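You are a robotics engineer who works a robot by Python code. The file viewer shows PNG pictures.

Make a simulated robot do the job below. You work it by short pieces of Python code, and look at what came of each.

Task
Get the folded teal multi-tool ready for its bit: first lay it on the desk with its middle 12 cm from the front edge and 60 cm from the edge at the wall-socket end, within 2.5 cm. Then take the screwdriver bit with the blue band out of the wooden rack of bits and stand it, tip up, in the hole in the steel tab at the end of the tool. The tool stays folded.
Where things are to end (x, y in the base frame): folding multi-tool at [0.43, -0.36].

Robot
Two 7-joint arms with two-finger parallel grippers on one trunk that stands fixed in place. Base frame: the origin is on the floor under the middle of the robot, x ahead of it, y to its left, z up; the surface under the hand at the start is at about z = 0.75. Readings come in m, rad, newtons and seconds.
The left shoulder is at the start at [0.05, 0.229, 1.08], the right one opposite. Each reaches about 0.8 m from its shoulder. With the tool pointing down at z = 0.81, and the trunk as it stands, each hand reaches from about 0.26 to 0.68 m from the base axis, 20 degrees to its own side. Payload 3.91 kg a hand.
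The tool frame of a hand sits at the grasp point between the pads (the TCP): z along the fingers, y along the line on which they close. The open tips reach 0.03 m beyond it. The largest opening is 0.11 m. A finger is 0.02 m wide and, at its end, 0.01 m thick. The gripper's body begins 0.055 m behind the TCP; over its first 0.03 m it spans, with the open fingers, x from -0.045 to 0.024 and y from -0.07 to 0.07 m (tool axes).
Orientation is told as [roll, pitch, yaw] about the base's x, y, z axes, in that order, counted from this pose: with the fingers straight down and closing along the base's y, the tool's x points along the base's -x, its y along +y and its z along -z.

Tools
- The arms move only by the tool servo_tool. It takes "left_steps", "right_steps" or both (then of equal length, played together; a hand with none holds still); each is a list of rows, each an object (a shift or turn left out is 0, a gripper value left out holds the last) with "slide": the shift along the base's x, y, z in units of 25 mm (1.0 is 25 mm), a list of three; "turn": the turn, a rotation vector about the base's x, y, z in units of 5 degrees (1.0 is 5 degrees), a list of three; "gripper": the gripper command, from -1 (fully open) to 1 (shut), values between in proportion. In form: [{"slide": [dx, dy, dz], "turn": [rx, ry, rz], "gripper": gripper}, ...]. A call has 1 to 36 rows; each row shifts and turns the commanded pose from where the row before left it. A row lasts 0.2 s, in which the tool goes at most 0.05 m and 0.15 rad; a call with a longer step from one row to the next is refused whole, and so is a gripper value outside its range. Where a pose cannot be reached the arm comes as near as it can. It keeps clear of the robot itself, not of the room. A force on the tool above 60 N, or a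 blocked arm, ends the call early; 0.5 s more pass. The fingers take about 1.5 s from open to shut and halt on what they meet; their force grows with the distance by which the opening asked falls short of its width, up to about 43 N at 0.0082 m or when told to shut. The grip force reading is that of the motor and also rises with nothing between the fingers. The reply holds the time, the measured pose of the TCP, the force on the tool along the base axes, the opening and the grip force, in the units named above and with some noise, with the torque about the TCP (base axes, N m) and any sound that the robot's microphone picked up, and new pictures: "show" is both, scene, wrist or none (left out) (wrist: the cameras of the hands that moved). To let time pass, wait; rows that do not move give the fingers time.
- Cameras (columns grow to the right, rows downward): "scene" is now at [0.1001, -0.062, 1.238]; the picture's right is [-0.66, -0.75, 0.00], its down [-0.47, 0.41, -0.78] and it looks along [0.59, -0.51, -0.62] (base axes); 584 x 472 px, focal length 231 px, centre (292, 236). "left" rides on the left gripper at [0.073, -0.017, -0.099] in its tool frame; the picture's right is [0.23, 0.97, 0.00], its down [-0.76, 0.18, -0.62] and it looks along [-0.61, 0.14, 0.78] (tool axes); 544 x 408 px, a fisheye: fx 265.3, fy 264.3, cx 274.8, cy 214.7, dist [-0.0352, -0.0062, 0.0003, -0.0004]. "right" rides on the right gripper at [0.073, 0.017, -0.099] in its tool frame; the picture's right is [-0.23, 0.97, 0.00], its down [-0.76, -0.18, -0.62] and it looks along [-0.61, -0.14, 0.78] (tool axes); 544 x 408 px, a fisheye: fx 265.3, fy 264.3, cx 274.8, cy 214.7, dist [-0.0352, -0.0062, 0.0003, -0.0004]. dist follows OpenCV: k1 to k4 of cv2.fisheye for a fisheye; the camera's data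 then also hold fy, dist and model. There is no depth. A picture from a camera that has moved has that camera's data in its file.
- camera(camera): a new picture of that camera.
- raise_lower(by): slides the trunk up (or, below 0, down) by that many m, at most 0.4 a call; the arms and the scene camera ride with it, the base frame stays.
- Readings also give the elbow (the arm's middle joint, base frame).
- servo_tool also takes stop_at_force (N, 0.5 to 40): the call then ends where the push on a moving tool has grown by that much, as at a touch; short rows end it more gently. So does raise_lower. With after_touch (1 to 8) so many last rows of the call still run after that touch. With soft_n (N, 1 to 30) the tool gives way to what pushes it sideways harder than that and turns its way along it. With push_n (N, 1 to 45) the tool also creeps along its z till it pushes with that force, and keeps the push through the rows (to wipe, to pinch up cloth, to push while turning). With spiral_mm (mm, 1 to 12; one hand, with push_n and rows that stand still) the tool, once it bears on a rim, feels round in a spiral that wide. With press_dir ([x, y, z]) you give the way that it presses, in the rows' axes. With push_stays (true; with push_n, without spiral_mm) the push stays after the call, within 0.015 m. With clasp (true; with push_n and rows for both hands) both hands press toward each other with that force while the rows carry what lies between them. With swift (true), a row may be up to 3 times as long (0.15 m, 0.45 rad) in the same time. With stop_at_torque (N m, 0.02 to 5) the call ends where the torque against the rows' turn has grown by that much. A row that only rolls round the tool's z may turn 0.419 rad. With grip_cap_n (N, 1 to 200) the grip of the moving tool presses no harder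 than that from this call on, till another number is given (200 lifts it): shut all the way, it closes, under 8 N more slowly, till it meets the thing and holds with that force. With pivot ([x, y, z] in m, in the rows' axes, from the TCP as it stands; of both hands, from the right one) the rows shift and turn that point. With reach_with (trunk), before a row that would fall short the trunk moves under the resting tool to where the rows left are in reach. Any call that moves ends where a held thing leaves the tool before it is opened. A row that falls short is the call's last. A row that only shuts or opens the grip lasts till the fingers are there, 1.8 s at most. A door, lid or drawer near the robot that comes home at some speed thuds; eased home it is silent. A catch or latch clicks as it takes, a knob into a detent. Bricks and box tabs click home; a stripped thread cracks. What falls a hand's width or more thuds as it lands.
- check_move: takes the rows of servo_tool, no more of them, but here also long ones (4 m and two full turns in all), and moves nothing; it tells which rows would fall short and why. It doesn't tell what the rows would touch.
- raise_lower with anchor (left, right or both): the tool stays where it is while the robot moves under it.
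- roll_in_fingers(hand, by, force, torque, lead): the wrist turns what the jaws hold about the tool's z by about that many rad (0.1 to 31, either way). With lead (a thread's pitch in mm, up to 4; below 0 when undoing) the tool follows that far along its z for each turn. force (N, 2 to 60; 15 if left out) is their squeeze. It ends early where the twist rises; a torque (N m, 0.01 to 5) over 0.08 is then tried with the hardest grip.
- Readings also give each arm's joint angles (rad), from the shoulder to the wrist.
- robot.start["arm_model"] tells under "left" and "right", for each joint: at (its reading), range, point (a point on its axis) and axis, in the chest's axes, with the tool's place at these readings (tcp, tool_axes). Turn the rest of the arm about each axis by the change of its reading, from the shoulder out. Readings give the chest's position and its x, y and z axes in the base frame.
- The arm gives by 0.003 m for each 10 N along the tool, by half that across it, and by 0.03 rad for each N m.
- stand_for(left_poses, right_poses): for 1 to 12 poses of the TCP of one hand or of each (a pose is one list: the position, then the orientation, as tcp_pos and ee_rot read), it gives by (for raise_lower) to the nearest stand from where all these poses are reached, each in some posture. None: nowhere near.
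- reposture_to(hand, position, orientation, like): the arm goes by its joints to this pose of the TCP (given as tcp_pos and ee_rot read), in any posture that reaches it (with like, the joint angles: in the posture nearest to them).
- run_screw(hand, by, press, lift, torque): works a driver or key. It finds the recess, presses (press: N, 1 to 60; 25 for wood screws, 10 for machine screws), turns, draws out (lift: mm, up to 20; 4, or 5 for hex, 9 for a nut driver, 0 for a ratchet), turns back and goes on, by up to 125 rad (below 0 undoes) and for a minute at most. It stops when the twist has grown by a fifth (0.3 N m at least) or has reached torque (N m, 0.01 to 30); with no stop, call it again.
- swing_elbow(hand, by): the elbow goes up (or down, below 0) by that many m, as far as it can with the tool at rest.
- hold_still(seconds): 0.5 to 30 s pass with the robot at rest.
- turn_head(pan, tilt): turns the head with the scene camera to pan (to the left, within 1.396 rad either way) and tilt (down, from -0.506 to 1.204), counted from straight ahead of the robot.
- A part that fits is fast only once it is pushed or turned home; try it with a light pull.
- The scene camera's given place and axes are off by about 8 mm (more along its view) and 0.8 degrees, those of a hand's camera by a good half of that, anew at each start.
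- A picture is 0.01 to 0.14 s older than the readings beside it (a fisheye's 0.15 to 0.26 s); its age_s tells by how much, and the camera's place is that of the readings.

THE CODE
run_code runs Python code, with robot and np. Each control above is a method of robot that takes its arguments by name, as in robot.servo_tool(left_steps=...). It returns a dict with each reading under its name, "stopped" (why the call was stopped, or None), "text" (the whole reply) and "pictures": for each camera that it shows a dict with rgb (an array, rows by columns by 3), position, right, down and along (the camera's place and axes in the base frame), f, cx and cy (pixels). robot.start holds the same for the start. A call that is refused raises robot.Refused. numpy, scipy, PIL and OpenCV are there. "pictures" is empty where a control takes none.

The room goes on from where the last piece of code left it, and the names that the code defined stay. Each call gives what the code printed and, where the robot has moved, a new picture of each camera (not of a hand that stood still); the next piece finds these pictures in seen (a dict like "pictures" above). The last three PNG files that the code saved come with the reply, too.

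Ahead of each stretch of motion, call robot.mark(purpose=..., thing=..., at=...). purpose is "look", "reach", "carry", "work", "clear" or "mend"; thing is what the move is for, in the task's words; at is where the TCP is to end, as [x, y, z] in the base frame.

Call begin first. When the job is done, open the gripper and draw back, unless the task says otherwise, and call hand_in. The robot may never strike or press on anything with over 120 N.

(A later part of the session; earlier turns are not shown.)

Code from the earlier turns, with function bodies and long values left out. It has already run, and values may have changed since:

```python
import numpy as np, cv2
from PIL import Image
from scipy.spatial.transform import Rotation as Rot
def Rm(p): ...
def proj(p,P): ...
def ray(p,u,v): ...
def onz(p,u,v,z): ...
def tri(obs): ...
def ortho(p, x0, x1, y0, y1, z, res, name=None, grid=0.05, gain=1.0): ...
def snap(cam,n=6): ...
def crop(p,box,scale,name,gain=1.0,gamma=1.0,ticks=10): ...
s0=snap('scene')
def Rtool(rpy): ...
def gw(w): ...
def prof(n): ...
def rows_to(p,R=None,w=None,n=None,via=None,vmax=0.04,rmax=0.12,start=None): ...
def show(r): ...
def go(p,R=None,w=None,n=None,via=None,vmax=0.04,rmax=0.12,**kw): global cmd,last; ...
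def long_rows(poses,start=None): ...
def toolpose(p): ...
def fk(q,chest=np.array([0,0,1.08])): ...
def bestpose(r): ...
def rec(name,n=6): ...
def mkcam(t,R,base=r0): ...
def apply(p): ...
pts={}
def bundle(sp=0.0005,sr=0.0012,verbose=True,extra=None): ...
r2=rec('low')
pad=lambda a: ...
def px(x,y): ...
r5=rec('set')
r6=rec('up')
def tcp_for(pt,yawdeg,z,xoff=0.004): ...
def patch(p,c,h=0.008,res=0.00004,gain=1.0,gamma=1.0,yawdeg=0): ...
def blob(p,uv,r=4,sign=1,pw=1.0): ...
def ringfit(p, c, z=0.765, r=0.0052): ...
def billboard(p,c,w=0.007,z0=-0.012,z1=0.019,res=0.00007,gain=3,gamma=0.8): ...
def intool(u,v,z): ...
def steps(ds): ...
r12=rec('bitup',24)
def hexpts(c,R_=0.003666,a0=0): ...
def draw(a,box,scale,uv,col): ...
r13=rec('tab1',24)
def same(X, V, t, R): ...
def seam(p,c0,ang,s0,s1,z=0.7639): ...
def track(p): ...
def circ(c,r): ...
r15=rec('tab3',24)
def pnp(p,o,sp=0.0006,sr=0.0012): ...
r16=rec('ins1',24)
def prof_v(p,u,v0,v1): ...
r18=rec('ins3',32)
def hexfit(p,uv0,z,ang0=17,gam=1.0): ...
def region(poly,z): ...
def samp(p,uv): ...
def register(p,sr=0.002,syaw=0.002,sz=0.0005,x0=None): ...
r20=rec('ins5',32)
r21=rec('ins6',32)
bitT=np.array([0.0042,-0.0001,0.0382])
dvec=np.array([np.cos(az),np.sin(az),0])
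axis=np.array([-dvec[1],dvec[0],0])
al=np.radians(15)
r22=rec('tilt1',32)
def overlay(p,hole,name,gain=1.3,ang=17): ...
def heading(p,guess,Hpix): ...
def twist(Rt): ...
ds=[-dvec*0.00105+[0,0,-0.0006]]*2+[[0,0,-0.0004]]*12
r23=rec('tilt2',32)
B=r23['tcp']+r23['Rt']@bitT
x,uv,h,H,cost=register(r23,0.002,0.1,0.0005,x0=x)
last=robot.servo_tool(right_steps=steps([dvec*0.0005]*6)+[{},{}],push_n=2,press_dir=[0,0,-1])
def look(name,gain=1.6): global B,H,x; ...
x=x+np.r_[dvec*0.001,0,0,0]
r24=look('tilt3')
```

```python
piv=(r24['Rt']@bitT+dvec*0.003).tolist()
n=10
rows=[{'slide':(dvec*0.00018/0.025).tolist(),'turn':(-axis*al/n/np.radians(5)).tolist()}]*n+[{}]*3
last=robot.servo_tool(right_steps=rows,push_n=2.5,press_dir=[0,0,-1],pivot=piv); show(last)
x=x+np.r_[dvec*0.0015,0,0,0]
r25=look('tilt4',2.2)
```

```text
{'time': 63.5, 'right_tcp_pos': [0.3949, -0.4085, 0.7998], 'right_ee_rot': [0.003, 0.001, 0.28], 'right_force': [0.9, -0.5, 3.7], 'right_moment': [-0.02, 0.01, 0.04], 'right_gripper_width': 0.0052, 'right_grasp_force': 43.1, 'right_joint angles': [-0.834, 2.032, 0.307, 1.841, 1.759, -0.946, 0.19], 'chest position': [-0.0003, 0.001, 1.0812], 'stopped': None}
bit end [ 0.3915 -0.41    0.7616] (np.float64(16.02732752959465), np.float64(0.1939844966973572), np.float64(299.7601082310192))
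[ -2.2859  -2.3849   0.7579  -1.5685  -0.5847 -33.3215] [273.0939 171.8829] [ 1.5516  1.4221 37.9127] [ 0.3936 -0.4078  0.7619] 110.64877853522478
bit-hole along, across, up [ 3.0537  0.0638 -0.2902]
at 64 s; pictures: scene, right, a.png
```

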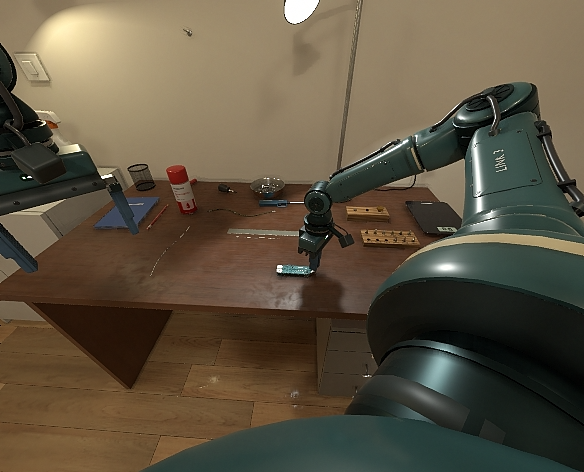

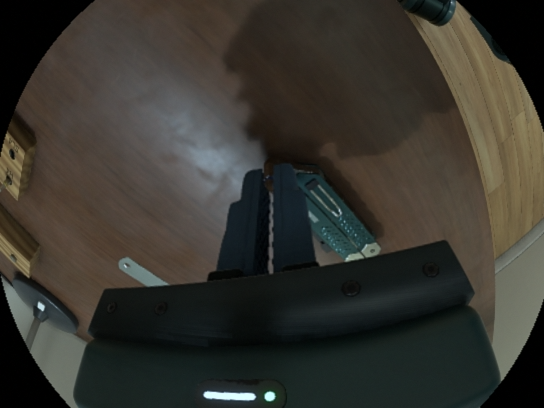

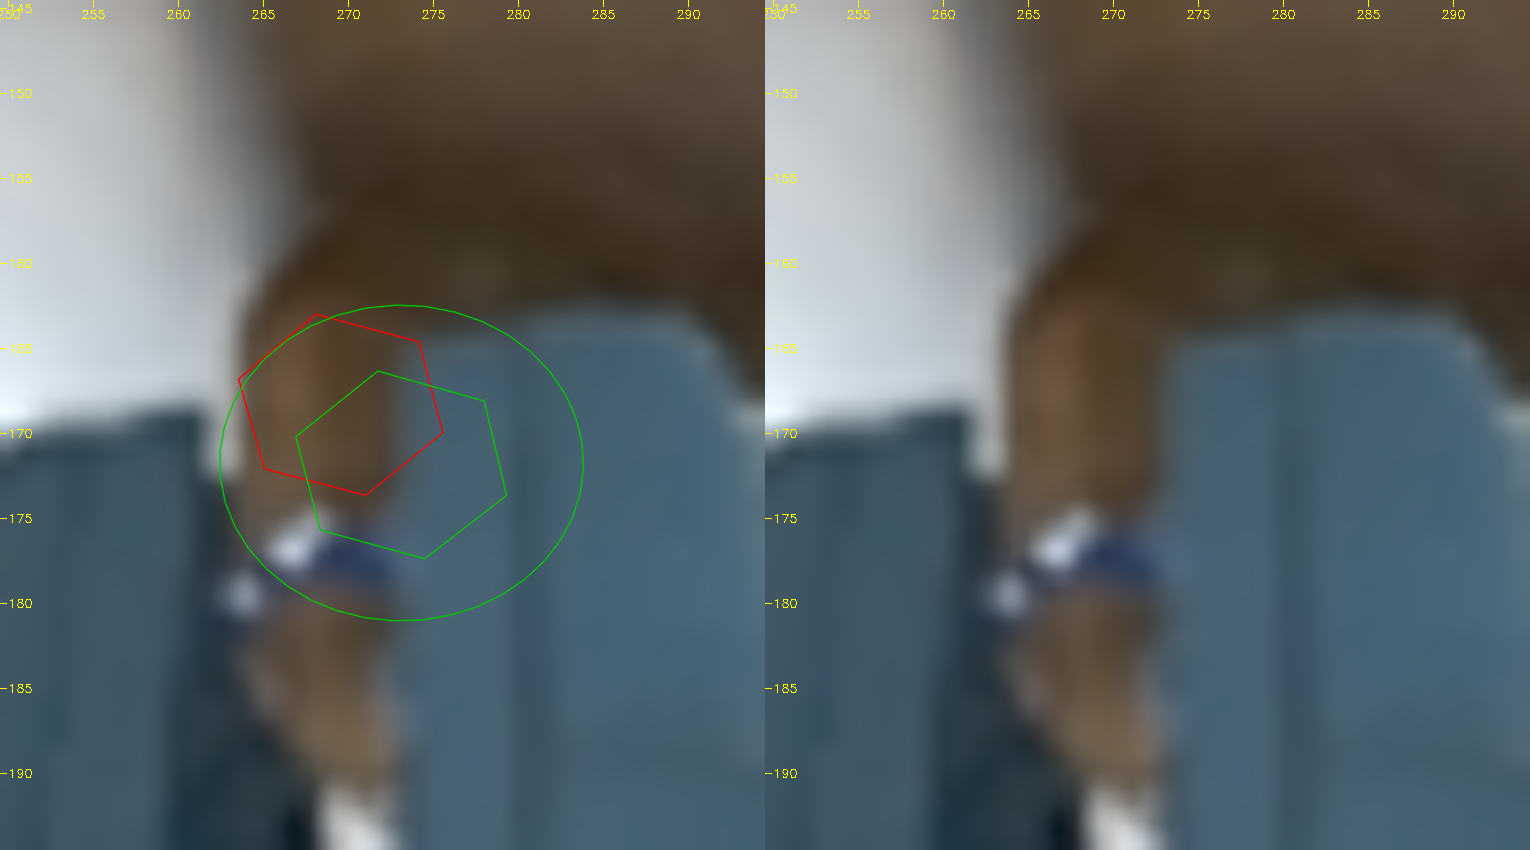

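```python
mid=(pts['piv1b']+pts['piv2b'])/2; a=np.radians(46.5); t_=np.array([np.cos(a),np.sin(a),0]); n_=np.array([-t_[1],t_[0],0])
def strip(p,c,s0,s1,w=0.02,res=0.00008,gain=1.5,z=0.7639):
    ss=np.arange(s1,s0,-res); dd=np.arange(w,-w,-res)
    uv=proj(p,np.array([c[0],c[1],z])+ss[:,None,None]*t_+dd[None,:,None]*n_).astype(np.float32)
    im=cv2.remap(p['rgbf'].astype(np.float32),uv[...,0],uv[...,1],cv2.INTER_CUBIC); im=np.ascontiguousarray((np.clip(im*gain/255,0,1)**0.8*255).astype(np.uint8))
    for d in np.arange(-18,19,2):
        c_=int((w-d/1000)/res); cv2.line(im,(c_,0),(c_,8),(255,255,0),1); cv2.putText(im,str(d),(c_-8,20),0,0.3,(255,255,0),1)
    for s in np.arange(np.ceil(s0*200)*5,s1*1000,5):
        r=int((s1-s/1000)/res); cv2.line(im,(0,r),(8,r),(255,255,0),1); cv2.putText(im,'%d'%s,(10,r+3),0,0.35,(255,255,0),1)
    return im
mid0=(pts['piv1']+pts['piv2'])/2
Image.fromarray(np.hstack([strip(r6,mid,-0.112,-0.045),strip(r5,mid,-0.112,-0.045),strip(r2,mid0,-0.112,-0.045,gain=2)])).save('a.png')
for nm,p in (('r12',r12),('r16',r16),('r18',r18),('r20',r20),('r21',r21),('r22',r22),('r24',r24),('r25',r25)):
    a_=p['rgbf'][172:184,269:272].mean(1); bl=a_[:,2]-a_[:,0]; w=np.clip(bl-bl.max()*0.4,0,None); vb=(w*np.arange(172,184)).sum()/max(w.sum(),1e-6)
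    print(nm,'band v',round(vb,2),'tip',np.round(p['rgbf'][187:196,270].mean(1)),'tcp z',round(p['tcp'][2],4))
```

```text
r12 band v 178.05 tip [15. 14. 13. 24. 49. 73. 89. 86. 80.] tcp z 0.8255
r16 band v 176.63 tip [34. 33. 32. 33. 50. 74. 93. 89. 84.] tcp z 0.8008
r18 band v 176.63 tip [34. 35. 33. 34. 52. 75. 94. 90. 85.] tcp z 0.8007
r20 band v 176.64 tip [34. 35. 33. 30. 50. 76. 96. 92. 86.] tcp z 0.8006
r21 band v 177.27 tip [33. 34. 34. 33. 37. 53. 76. 84. 83.] tcp z 0.7996
r22 band v 177.0 tip [22. 23. 22. 22. 29. 45. 64. 71. 69.] tcp z 0.8026
r24 band v 177.0 tip [33. 34. 34. 32. 35. 48. 66. 72. 71.] tcp z 0.8003
r25 band v 177.23 tip [33. 34. 34. 33. 44. 63. 83. 87. 81.] tcp z 0.7998
at 64 s; pictures: a.png
```

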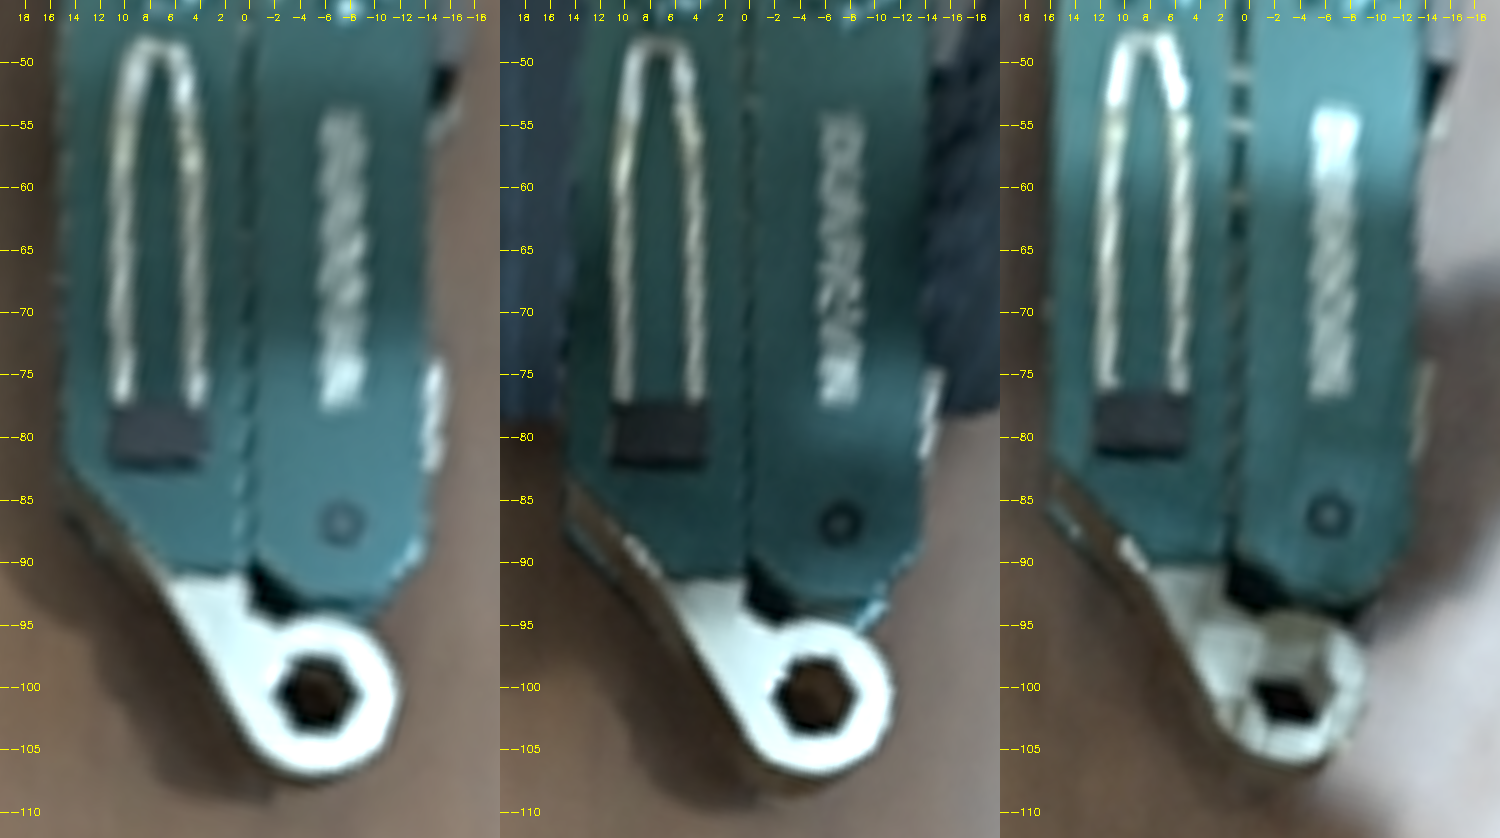

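```python
piv=(r25['Rt']@bitT).tolist()
a4=np.radians(4)
rows=[{'slide':(-dvec*0.0005/0.025).tolist(),'turn':(-axis*a4/3/np.radians(5)).tolist()}]*3+steps([-dvec*0.00035]*11)+[{}]*3
last=robot.servo_tool(right_steps=rows,push_n=4,press_dir=[0,0,-1],pivot=piv); show(last)
r26=look('back1',2.2)
```

```text
{'time': 67.1, 'right_tcp_pos': [0.4008, -0.4041, 0.7995], 'right_ee_rot': [-0.04, 0.066, 0.278], 'right_force': [-0.2, -2.6, 3.7], 'right_moment': [-0.09, 0.06, 0.0], 'right_gripper_width': 0.0052, 'right_grasp_force': 43.0, 'right_joint angles': [-0.888, 2.124, 0.333, 1.815, 1.784, -0.972, 0.234], 'chest position': [-0.0004, 0.001, 1.0812], 'stopped': None}
bit end [ 0.3951 -0.4072  0.7617] (np.float64(15.959338444271804), np.float64(4.354535130855576), np.float64(46.61417163507174))
[ -1.3078  -2.0397   1.2334   0.0802  -1.6949 -25.501 ] [268.9532 168.0015] [ 4.7982 -0.2928 37.6136] [ 0.3946 -0.4075  0.7623] 168.06070557792202
bit-hole along, across, up [-0.5709  0.1201 -0.6312]
at 67 s; pictures: scene, right, a.png
```

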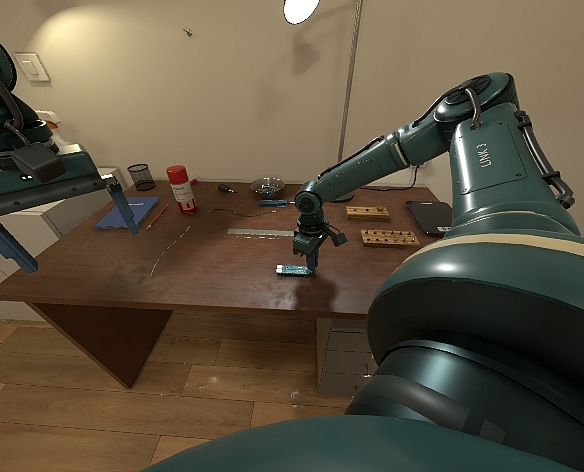

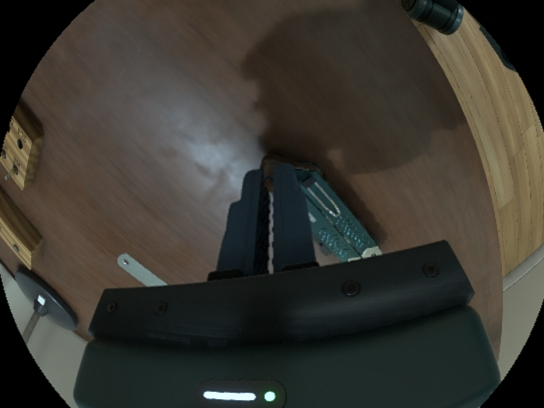

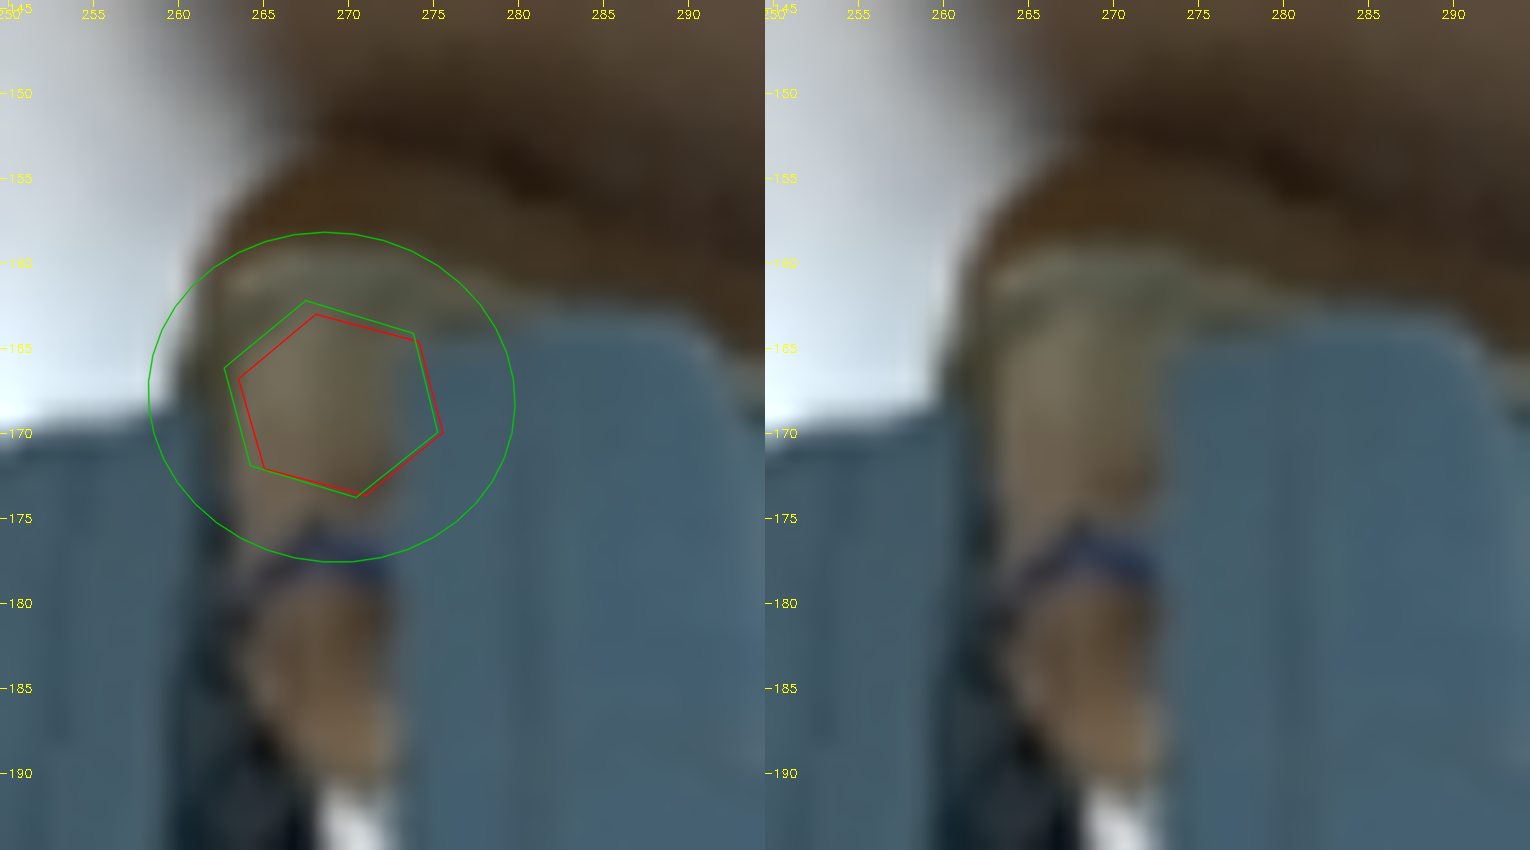

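```python
piv=(r26['Rt']@bitT).tolist()
rows=[{'slide':(-dvec*0.00006/0.025).tolist(),'turn':[0,0,-0.16]}]*11+[{}]*2
last=robot.servo_tool(right_steps=rows,push_n=4,press_dir=[0,0,-1],pivot=piv); show(last)
r27=look('twist2',2.2)
```

```text
{'time': 69.9, 'right_tcp_pos': [0.4011, -0.4054, 0.8001], 'right_ee_rot': [-0.032, 0.062, 0.125], 'right_force': [-0.6, 0.9, 3.6], 'right_moment': [0.05, 0.06, 0.02], 'right_gripper_width': 0.0052, 'right_grasp_force': 42.9, 'right_joint angles': [-0.888, 2.122, 0.328, 1.801, 1.812, -0.969, 0.356], 'chest position': [-0.0004, 0.0012, 1.0812], 'stopped': None}
bit end [ 0.395  -0.4074  0.7617] (np.float64(7.192244011116541), np.float64(3.9915377781176935), np.float64(33.789924380139276))
[ -1.5823  -1.9529   1.2632  -1.8957  -1.0425 -41.8854] [269.3203 167.8534] [ 4.8573 -0.0583 37.5904] [ 0.3943 -0.4074  0.7624] 251.04468468640857
bit-hole along, across, up [-0.453   0.425  -0.6478]
at 70 s; pictures: scene, right, a.png
```

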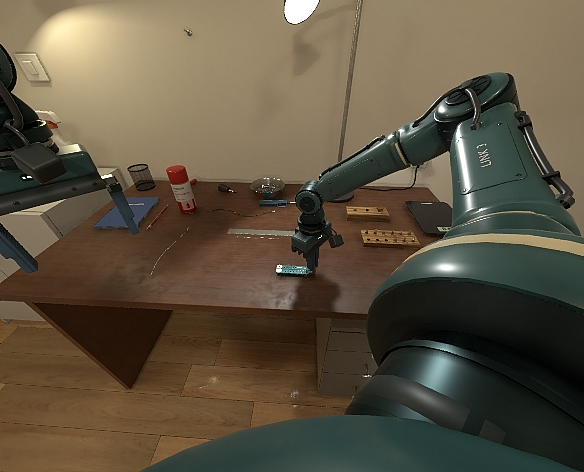

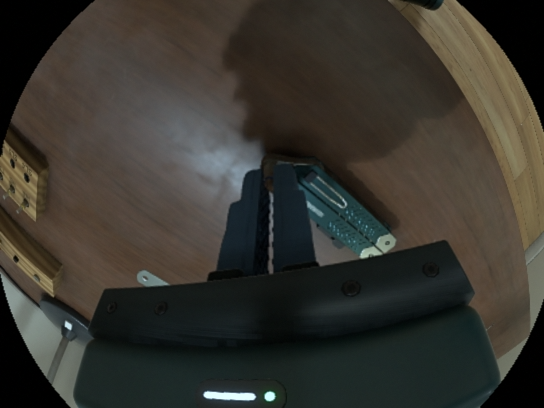

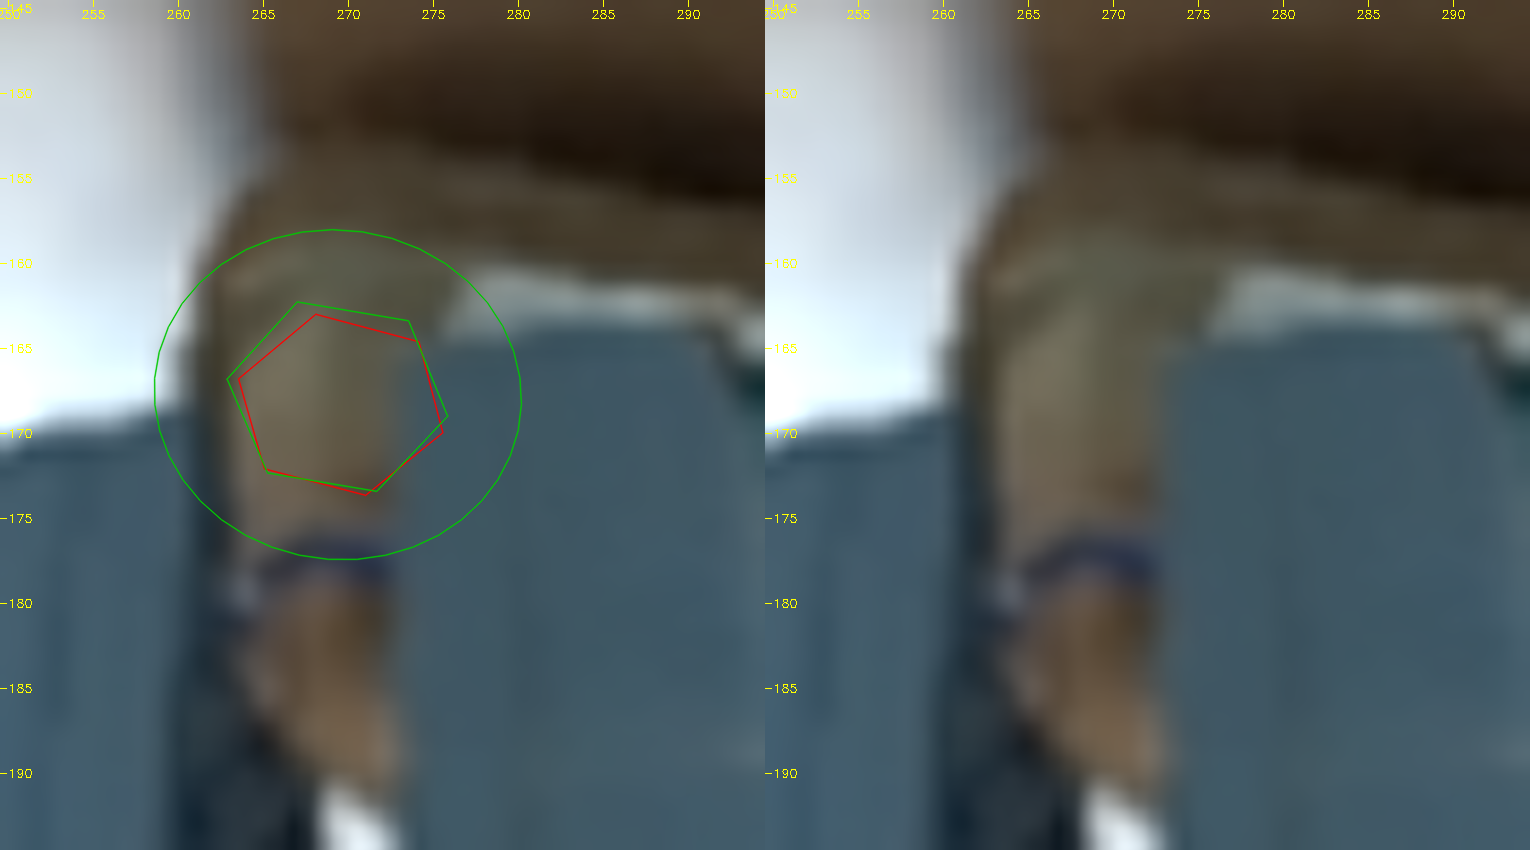

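```python
def bitend(r): return np.array(r['right_tcp_pos'])+Rtool(r['right_ee_rot'])@bitT
def work(n,slide=(0,0,0),tilt=(0,0,0),tw=0.0,F=1.5,still=1):
    global last
    Rn=Rtool(last['right_ee_rot']); piv=(Rn@bitT).tolist()
    rv=np.array(tilt,float)-Rn[:,2]*np.radians(tw)
    rows=[{'slide':(np.array(slide,float)/n/0.025).tolist(),'turn':(rv/n/np.radians(5)).tolist()}]*n+[{}]*still
    last=robot.servo_tool(right_steps=rows,push_n=F,press_dir=[0,0,-1],pivot=piv)
    print('t',last['time'],'end',bitend(last),np.round(twist(Rtool(last['right_ee_rot'])),1),last['right_force'],last['right_moment'],last['stopped'])
def quick(name):
    global x,H,B
    p=rec(name,12); B=p['tcp']+p['Rt']@bitT
    x,uv,h,H,cost=register(p,0.002,0.1,0.0005,x0=x)
    print('   ',name,'tool',np.round(x[[0,1,2]]*1000,2),'hole heading',round(17+np.degrees(x[5]),1),'px',np.round(uv,2),'bit-hole',np.round(np.array([dvec@(B-H),axis@(B-H),(B-H)[2]])*1000,2),round(cost))
    return p
for i,(tl,tw,dr) in enumerate([(4,5,0.0016),(0,4,0.001),(0,4,0.001)]):
    work(6 if i==0 else 5,-dvec*dr,-axis*np.radians(tl),tw,1.5)
    p=quick('tw%d'%i)
    if bitend(last)[2]<0.7608: break
overlay(p,H,'a.png',2.2,17+np.degrees(x[5]))
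```

```text
t 71.7 end [ 0.397  -0.4051  0.7604] [12.2  7.9 39.2] [-0.7, 0.4, -0.3] [0.02, 0.0, 0.02] None
    tw0 tool [-0.12 -0.48  1.13] hole heading 14.7 px [268.79 167.58] bit-hole [-1.04  0.76 -1.99] 254
at 72 s; pictures: scene, right, a.png
```

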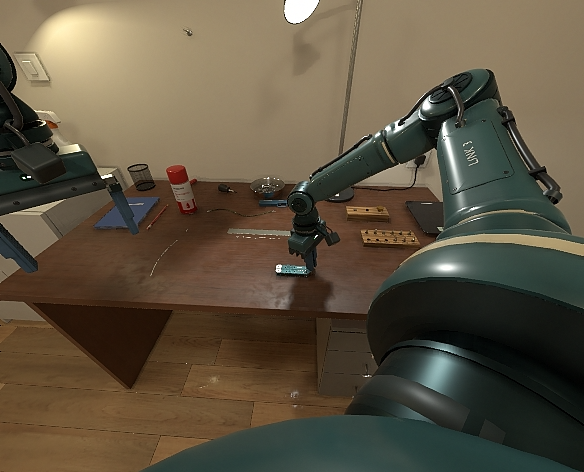

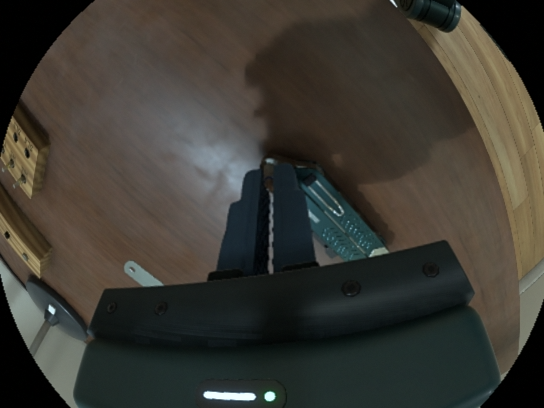

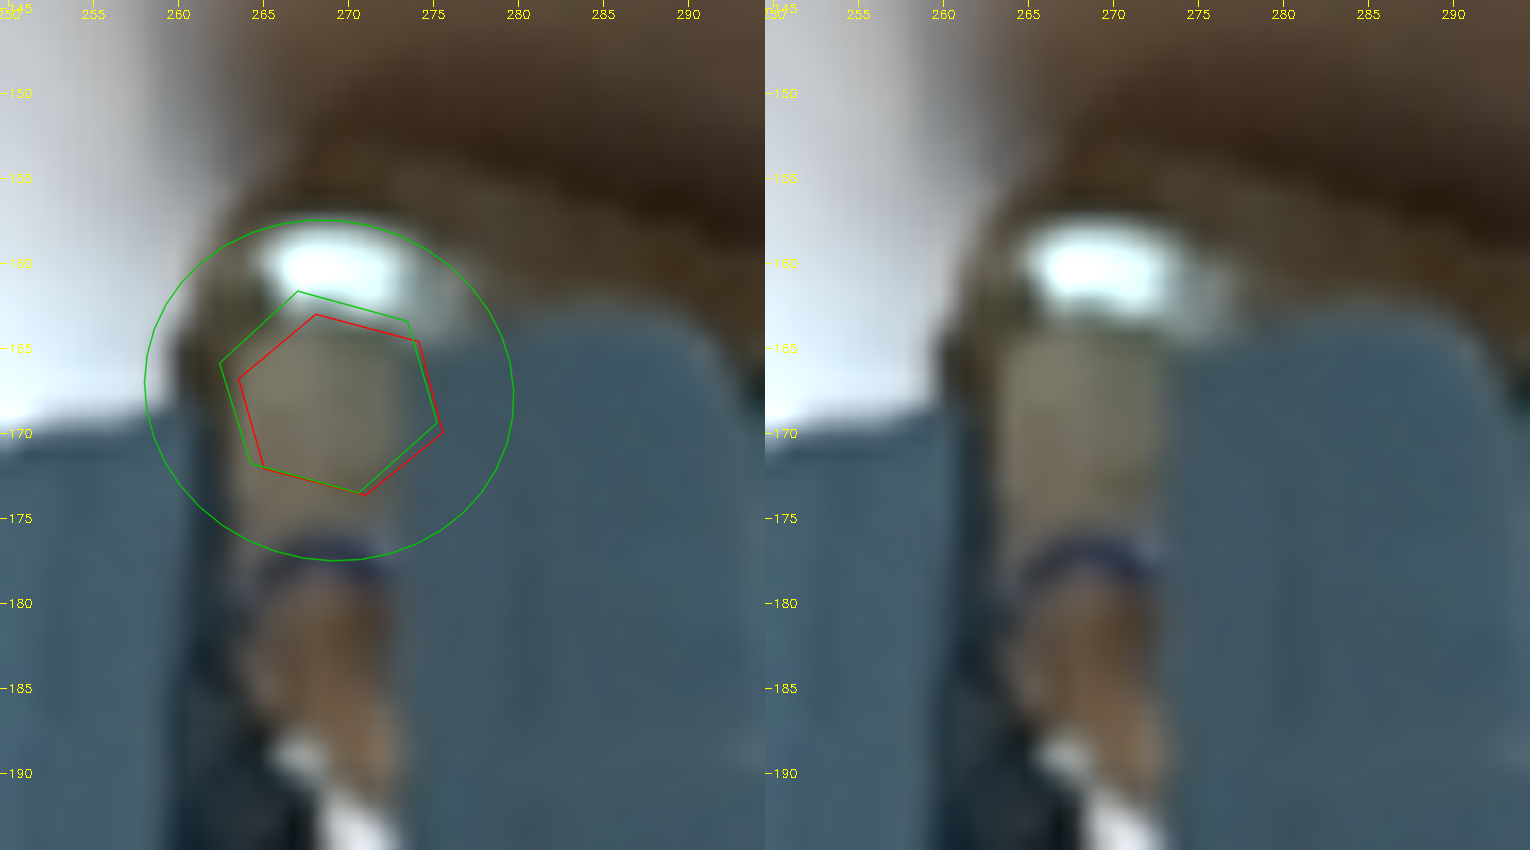

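```python
Rn=Rtool(last['right_ee_rot']); z=Rn[:,2]; k=np.cross(z,[0,0,-1.]); rv=k/np.linalg.norm(k)*np.arccos(-z[2]); print(rv)
work(8,(0,0,0),rv,0.0,2.0,still=4)
p=quick('in1')
overlay(p,H,'a.png',2.2,17+np.degrees(x[5])); show(last)
```

```text
[ 0.0873 -0.1071  0.    ]
t 74.3 end [ 0.397  -0.4054  0.7555] [ 12.3   0.1 282.3] [0.3, 0.2, 1.9] [0.0, 0.01, 0.03] None
    in1 tool [-0.88 -0.27  1.28] hole heading 14.4 px [268.71 170.85] bit-hole [-1.63  1.16 -6.7 ] 151
{'time': 74.3, 'right_tcp_pos': [0.4011, -0.4045, 0.7937], 'right_ee_rot': [0.002, 0.0, 0.214], 'right_force': [0.3, 0.2, 1.9], 'right_moment': [0.0, 0.01, 0.03], 'right_gripper_width': 0.0052, 'right_grasp_force': 43.1, 'right_joint angles': [-0.874, 2.063, 0.323, 1.829, 1.765, -0.918, 0.269], 'chest position': [-0.0004, 0.001, 1.0812], 'stopped': None}
at 74 s; pictures: scene, right, a.png
```

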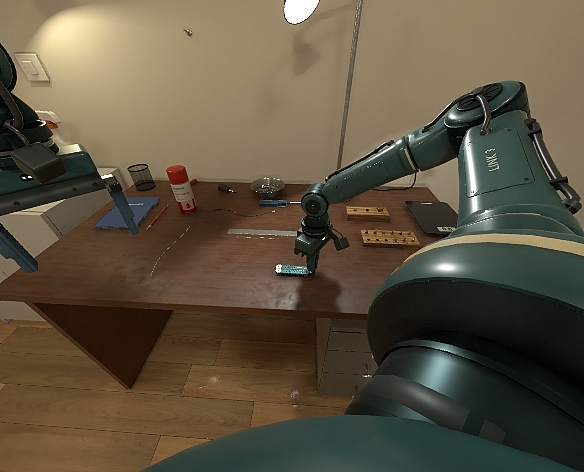

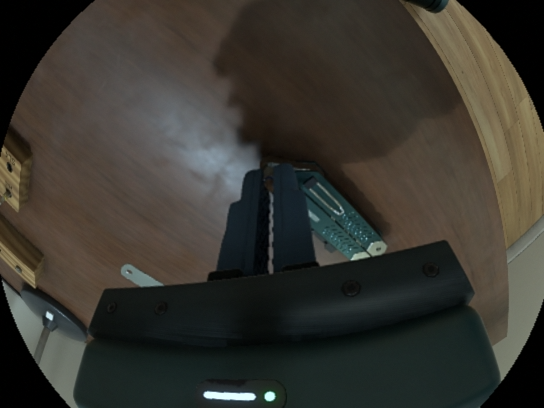

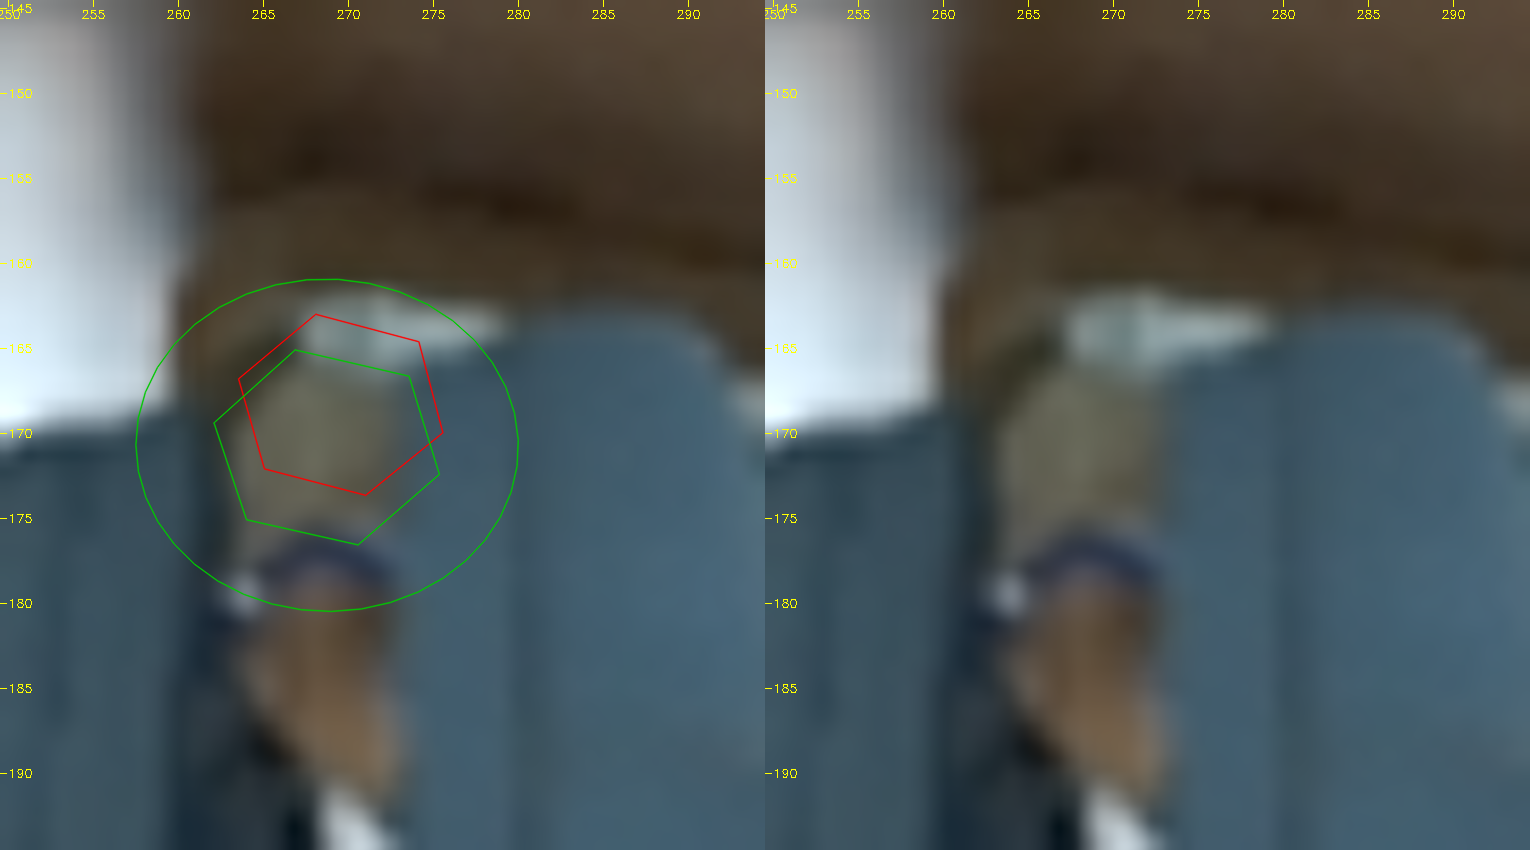

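```python
robot.mark(purpose='clear',thing='screwdriver bit with the blue band',at=[0.401,-0.4045,0.845])
last=robot.servo_tool(right_steps=[{'slide':[0,0,0.001/0.025]},{'gripper':gw(0.013)},{},{}]); show(last); print(last['text'][-250:])
r30=rec('released',16)
crop(r30,(245,145,300,200),16,'a.png',2.2,0.8,5)
cmd={'p':np.array(last['right_tcp_pos']),'R':Rtool(last['right_ee_rot']),'g':gw(0.013)}
```

```text
{'time': 75.4, 'right_tcp_pos': [0.4011, -0.4046, 0.7937], 'right_ee_rot': [0.002, 0.0, 0.214], 'right_force': [-0.1, -0.3, 0.5], 'right_moment': [-0.02, 0.0, 0.02], 'right_gripper_width': 0.0131, 'right_grasp_force': 0.1, 'right_joint angles': [-0.873, 2.063, 0.321, 1.829, 1.765, -0.918, 0.271], 'chest position': [-0.0002, 0.0009, 1.0812], 'stopped': None}
27]
right joints allow a turn about the tool's z of: [3.142, -3.316]
trunk travel left (down, up): [-0.3, 0.203]
chest position: [-0.0002, 0.0009, 1.0812]
chest axes: [[1.0, 0.0, 0.0], [0.0, 1.0, 0.0], [0.0, 0.0, 1.0]]
head pan, tilt: [-0.719, 0.675]
at 75 s; pictures: scene, right, a.png
```

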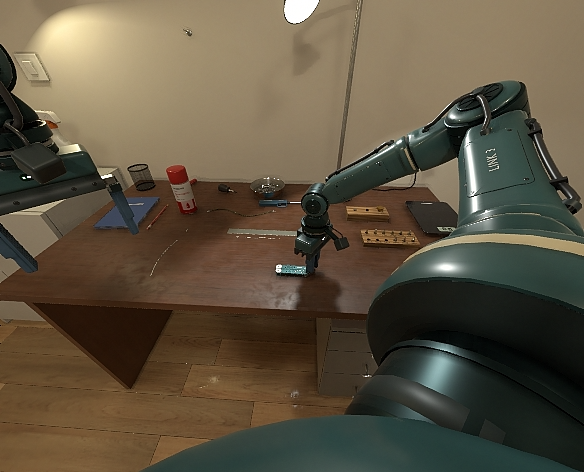

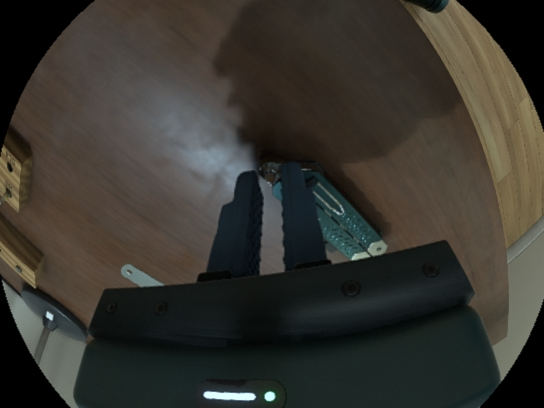

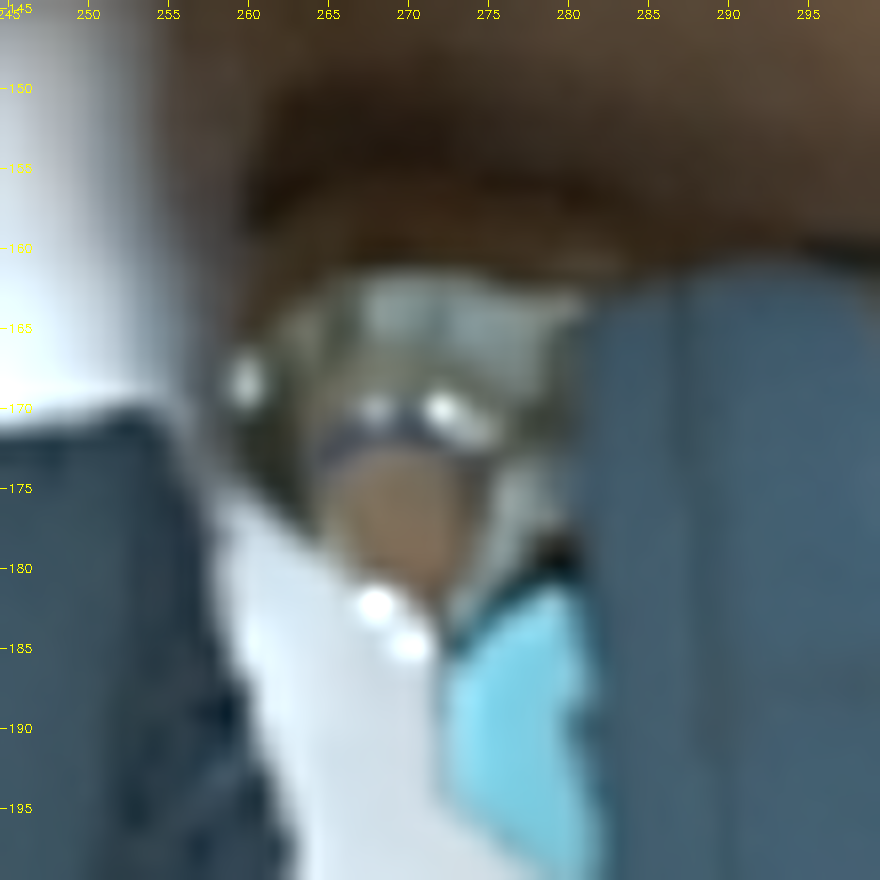

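```python
tgt=cmd['p']+[0,0,0.115]
robot.mark(purpose='clear',thing='screwdriver bit with the blue band',at=[float(v) for v in tgt])
rows,e=rows_to(tgt,None,None,n=9)
for i,r in enumerate(rows):
    if i>=3: r['gripper']=float(cmd['g']+(-1-cmd['g'])*(i-2)/6)
last=robot.servo_tool(right_steps=rows+[{},{}]); cmd=e; cmd['g']=-1; show(last)
r31=rec('final',24)
u,v=proj(r31,[0.397,-0.4054,0.762]).astype(int)
crop(r31,(u-25,v-25,u+95,v+85),9,'a.png',1.4,0.8,10)
ortho(r31,0.37,0.49,-0.43,-0.30,0.7639,0.00015,'b.png',0.01,1.4)
s3=snap('scene',12)
A=crop(s3,(265,215,430,295),7,None,1.4,0.8,20); B_=crop(s0,(265,215,430,295),7,None,1.4,0.8,20)
Image.fromarray(np.vstack([B_,A])).save('c.png')
```

```text
{'time': 77.7, 'right_tcp_pos': [0.4008, -0.405, 0.9101], 'right_ee_rot': [-0.006, -0.003, 0.216], 'right_force': [-0.7, -0.1, 0.4], 'right_moment': [0.03, 0.05, -0.02], 'right_gripper_width': 0.1101, 'right_grasp_force': 0.0, 'right_joint angles': [-0.503, 2.007, 0.309, 1.881, 1.871, -1.243, 0.223], 'chest position': [-0.0002, 0.0009, 1.0812], 'stopped': None}
at 78 s; pictures: scene, right, a.png, b.png, c.png
```

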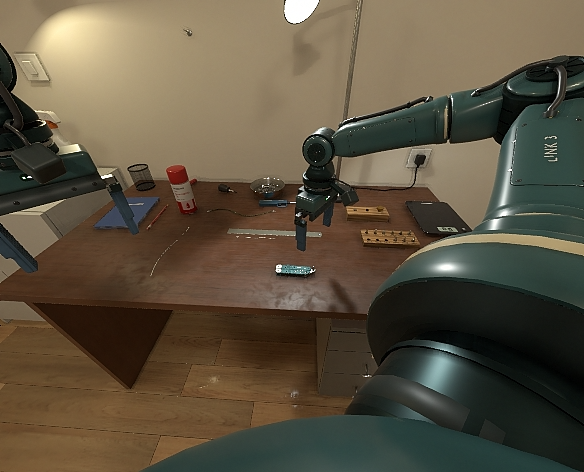

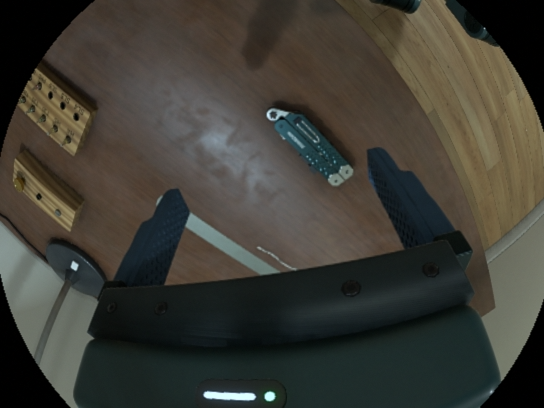

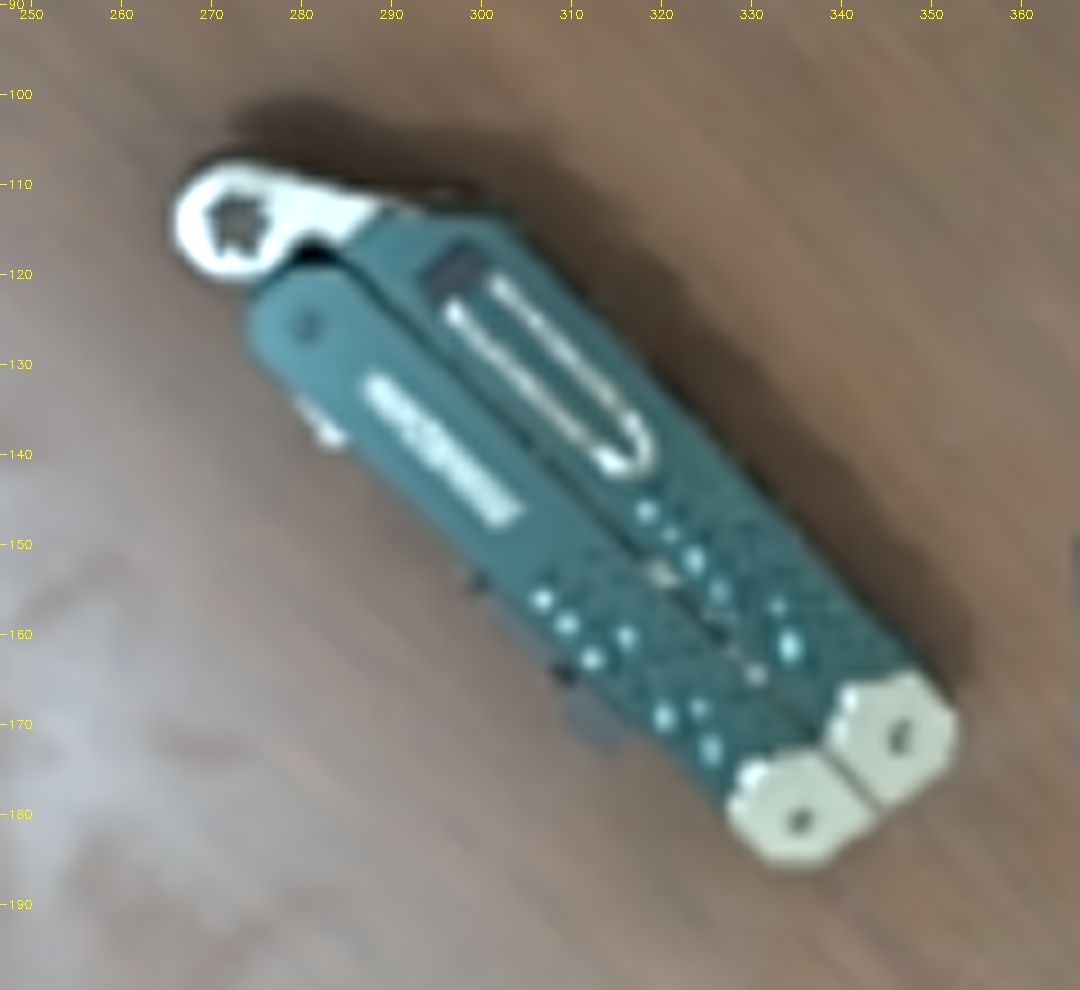

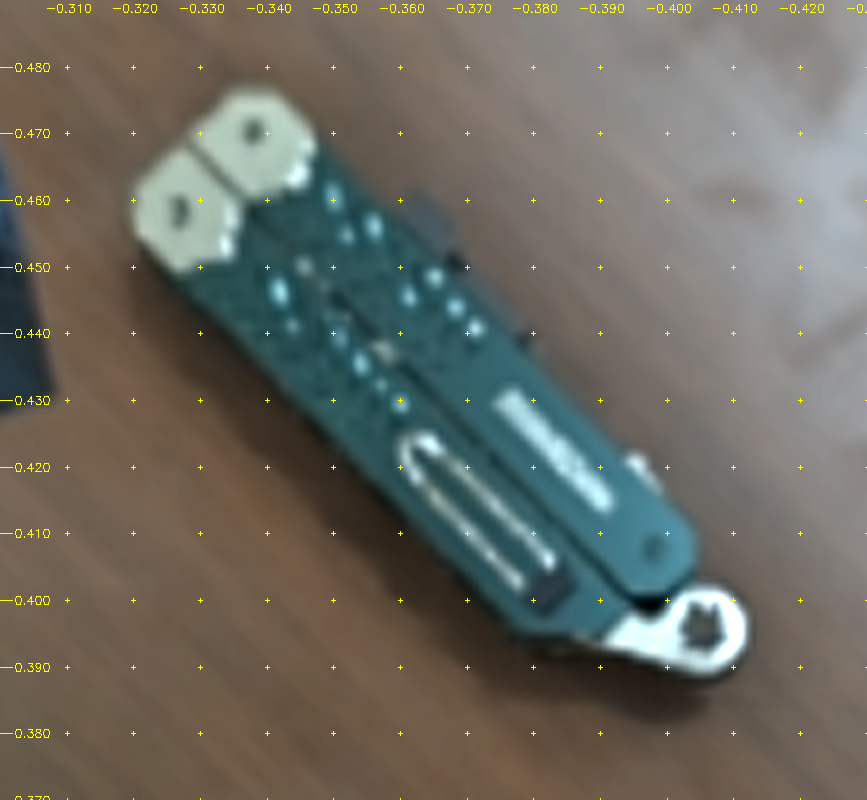

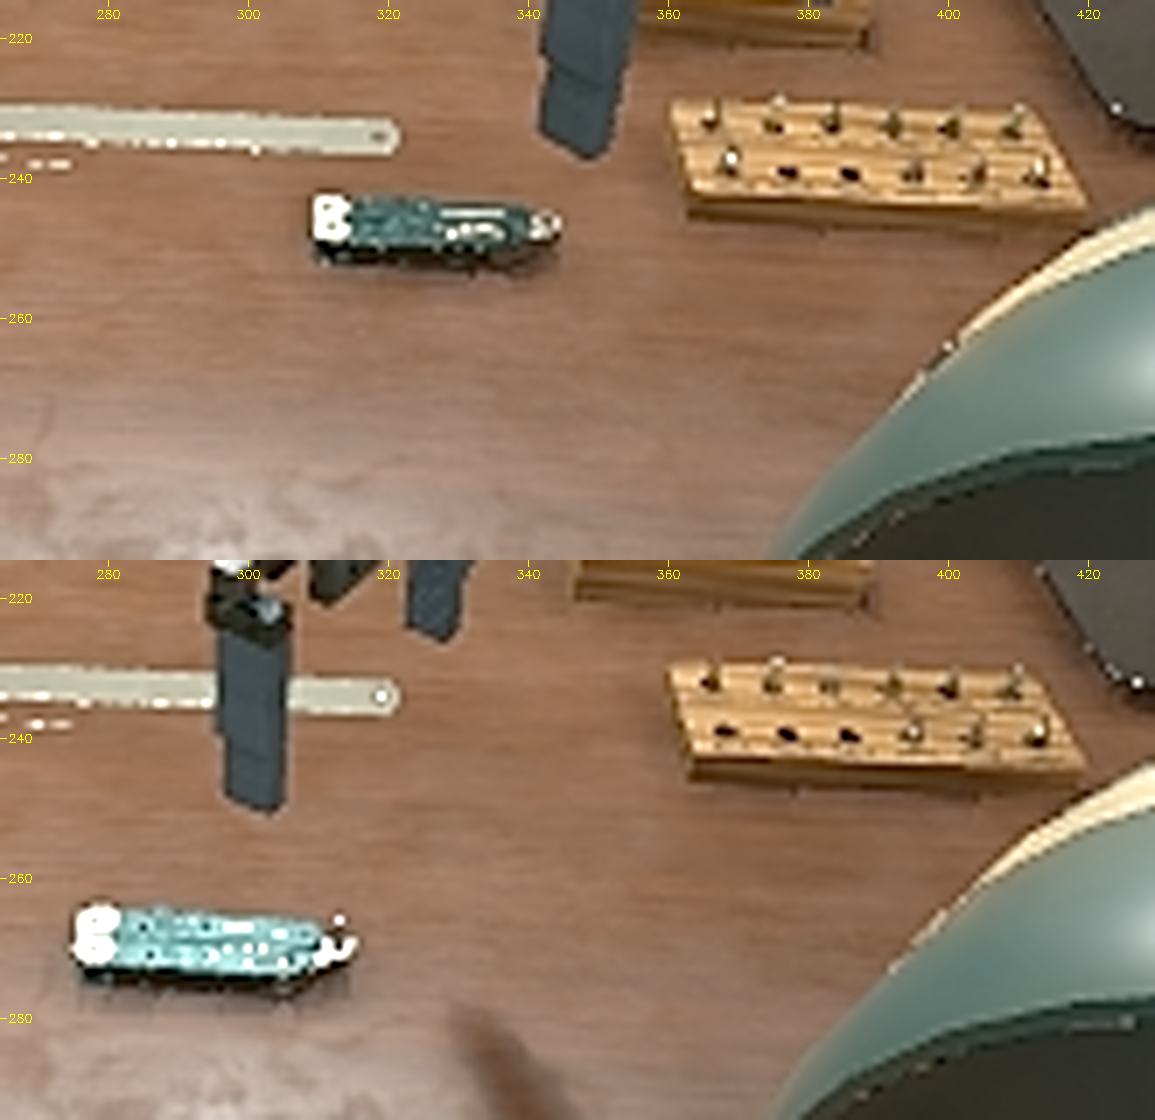

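```python
Hf=onz(r31,272.8,113.6,0.7611); a=onz(r31,346.5,171.6,0.7639); b=onz(r31,335.4,180.8,0.7639); m=(a+b)/2
t2=np.array([np.cos(np.radians(44)),np.sin(np.radians(44)),0]); middle=m-t2*0.050
print('hole',Hf,'middle',middle,'off target',np.hypot(*(middle[:2]-[0.43,-0.36])))
print('tip expected at',proj(r31,Hf+[0,0,0.012]),'scene: tip minus hole',proj(s3,Hf+[0,0,0.012])-proj(s3,Hf))
Image.fromarray(np.hstack([crop(r31,(260,102,288,130),20,None,0.9,1.0,5),crop(s3,(300,256,328,284),20,None,1.2,0.9,5)])).save('a.png')
```

```text
hole [ 0.3958 -0.4055  0.7611] middle [ 0.4284 -0.3672  0.7639] off target 0.00741874808125111
tip expected at [272.6587 117.1691] scene: tip minus hole [ 0.2654 -2.997 ]
at 78 s; pictures: a.png
```

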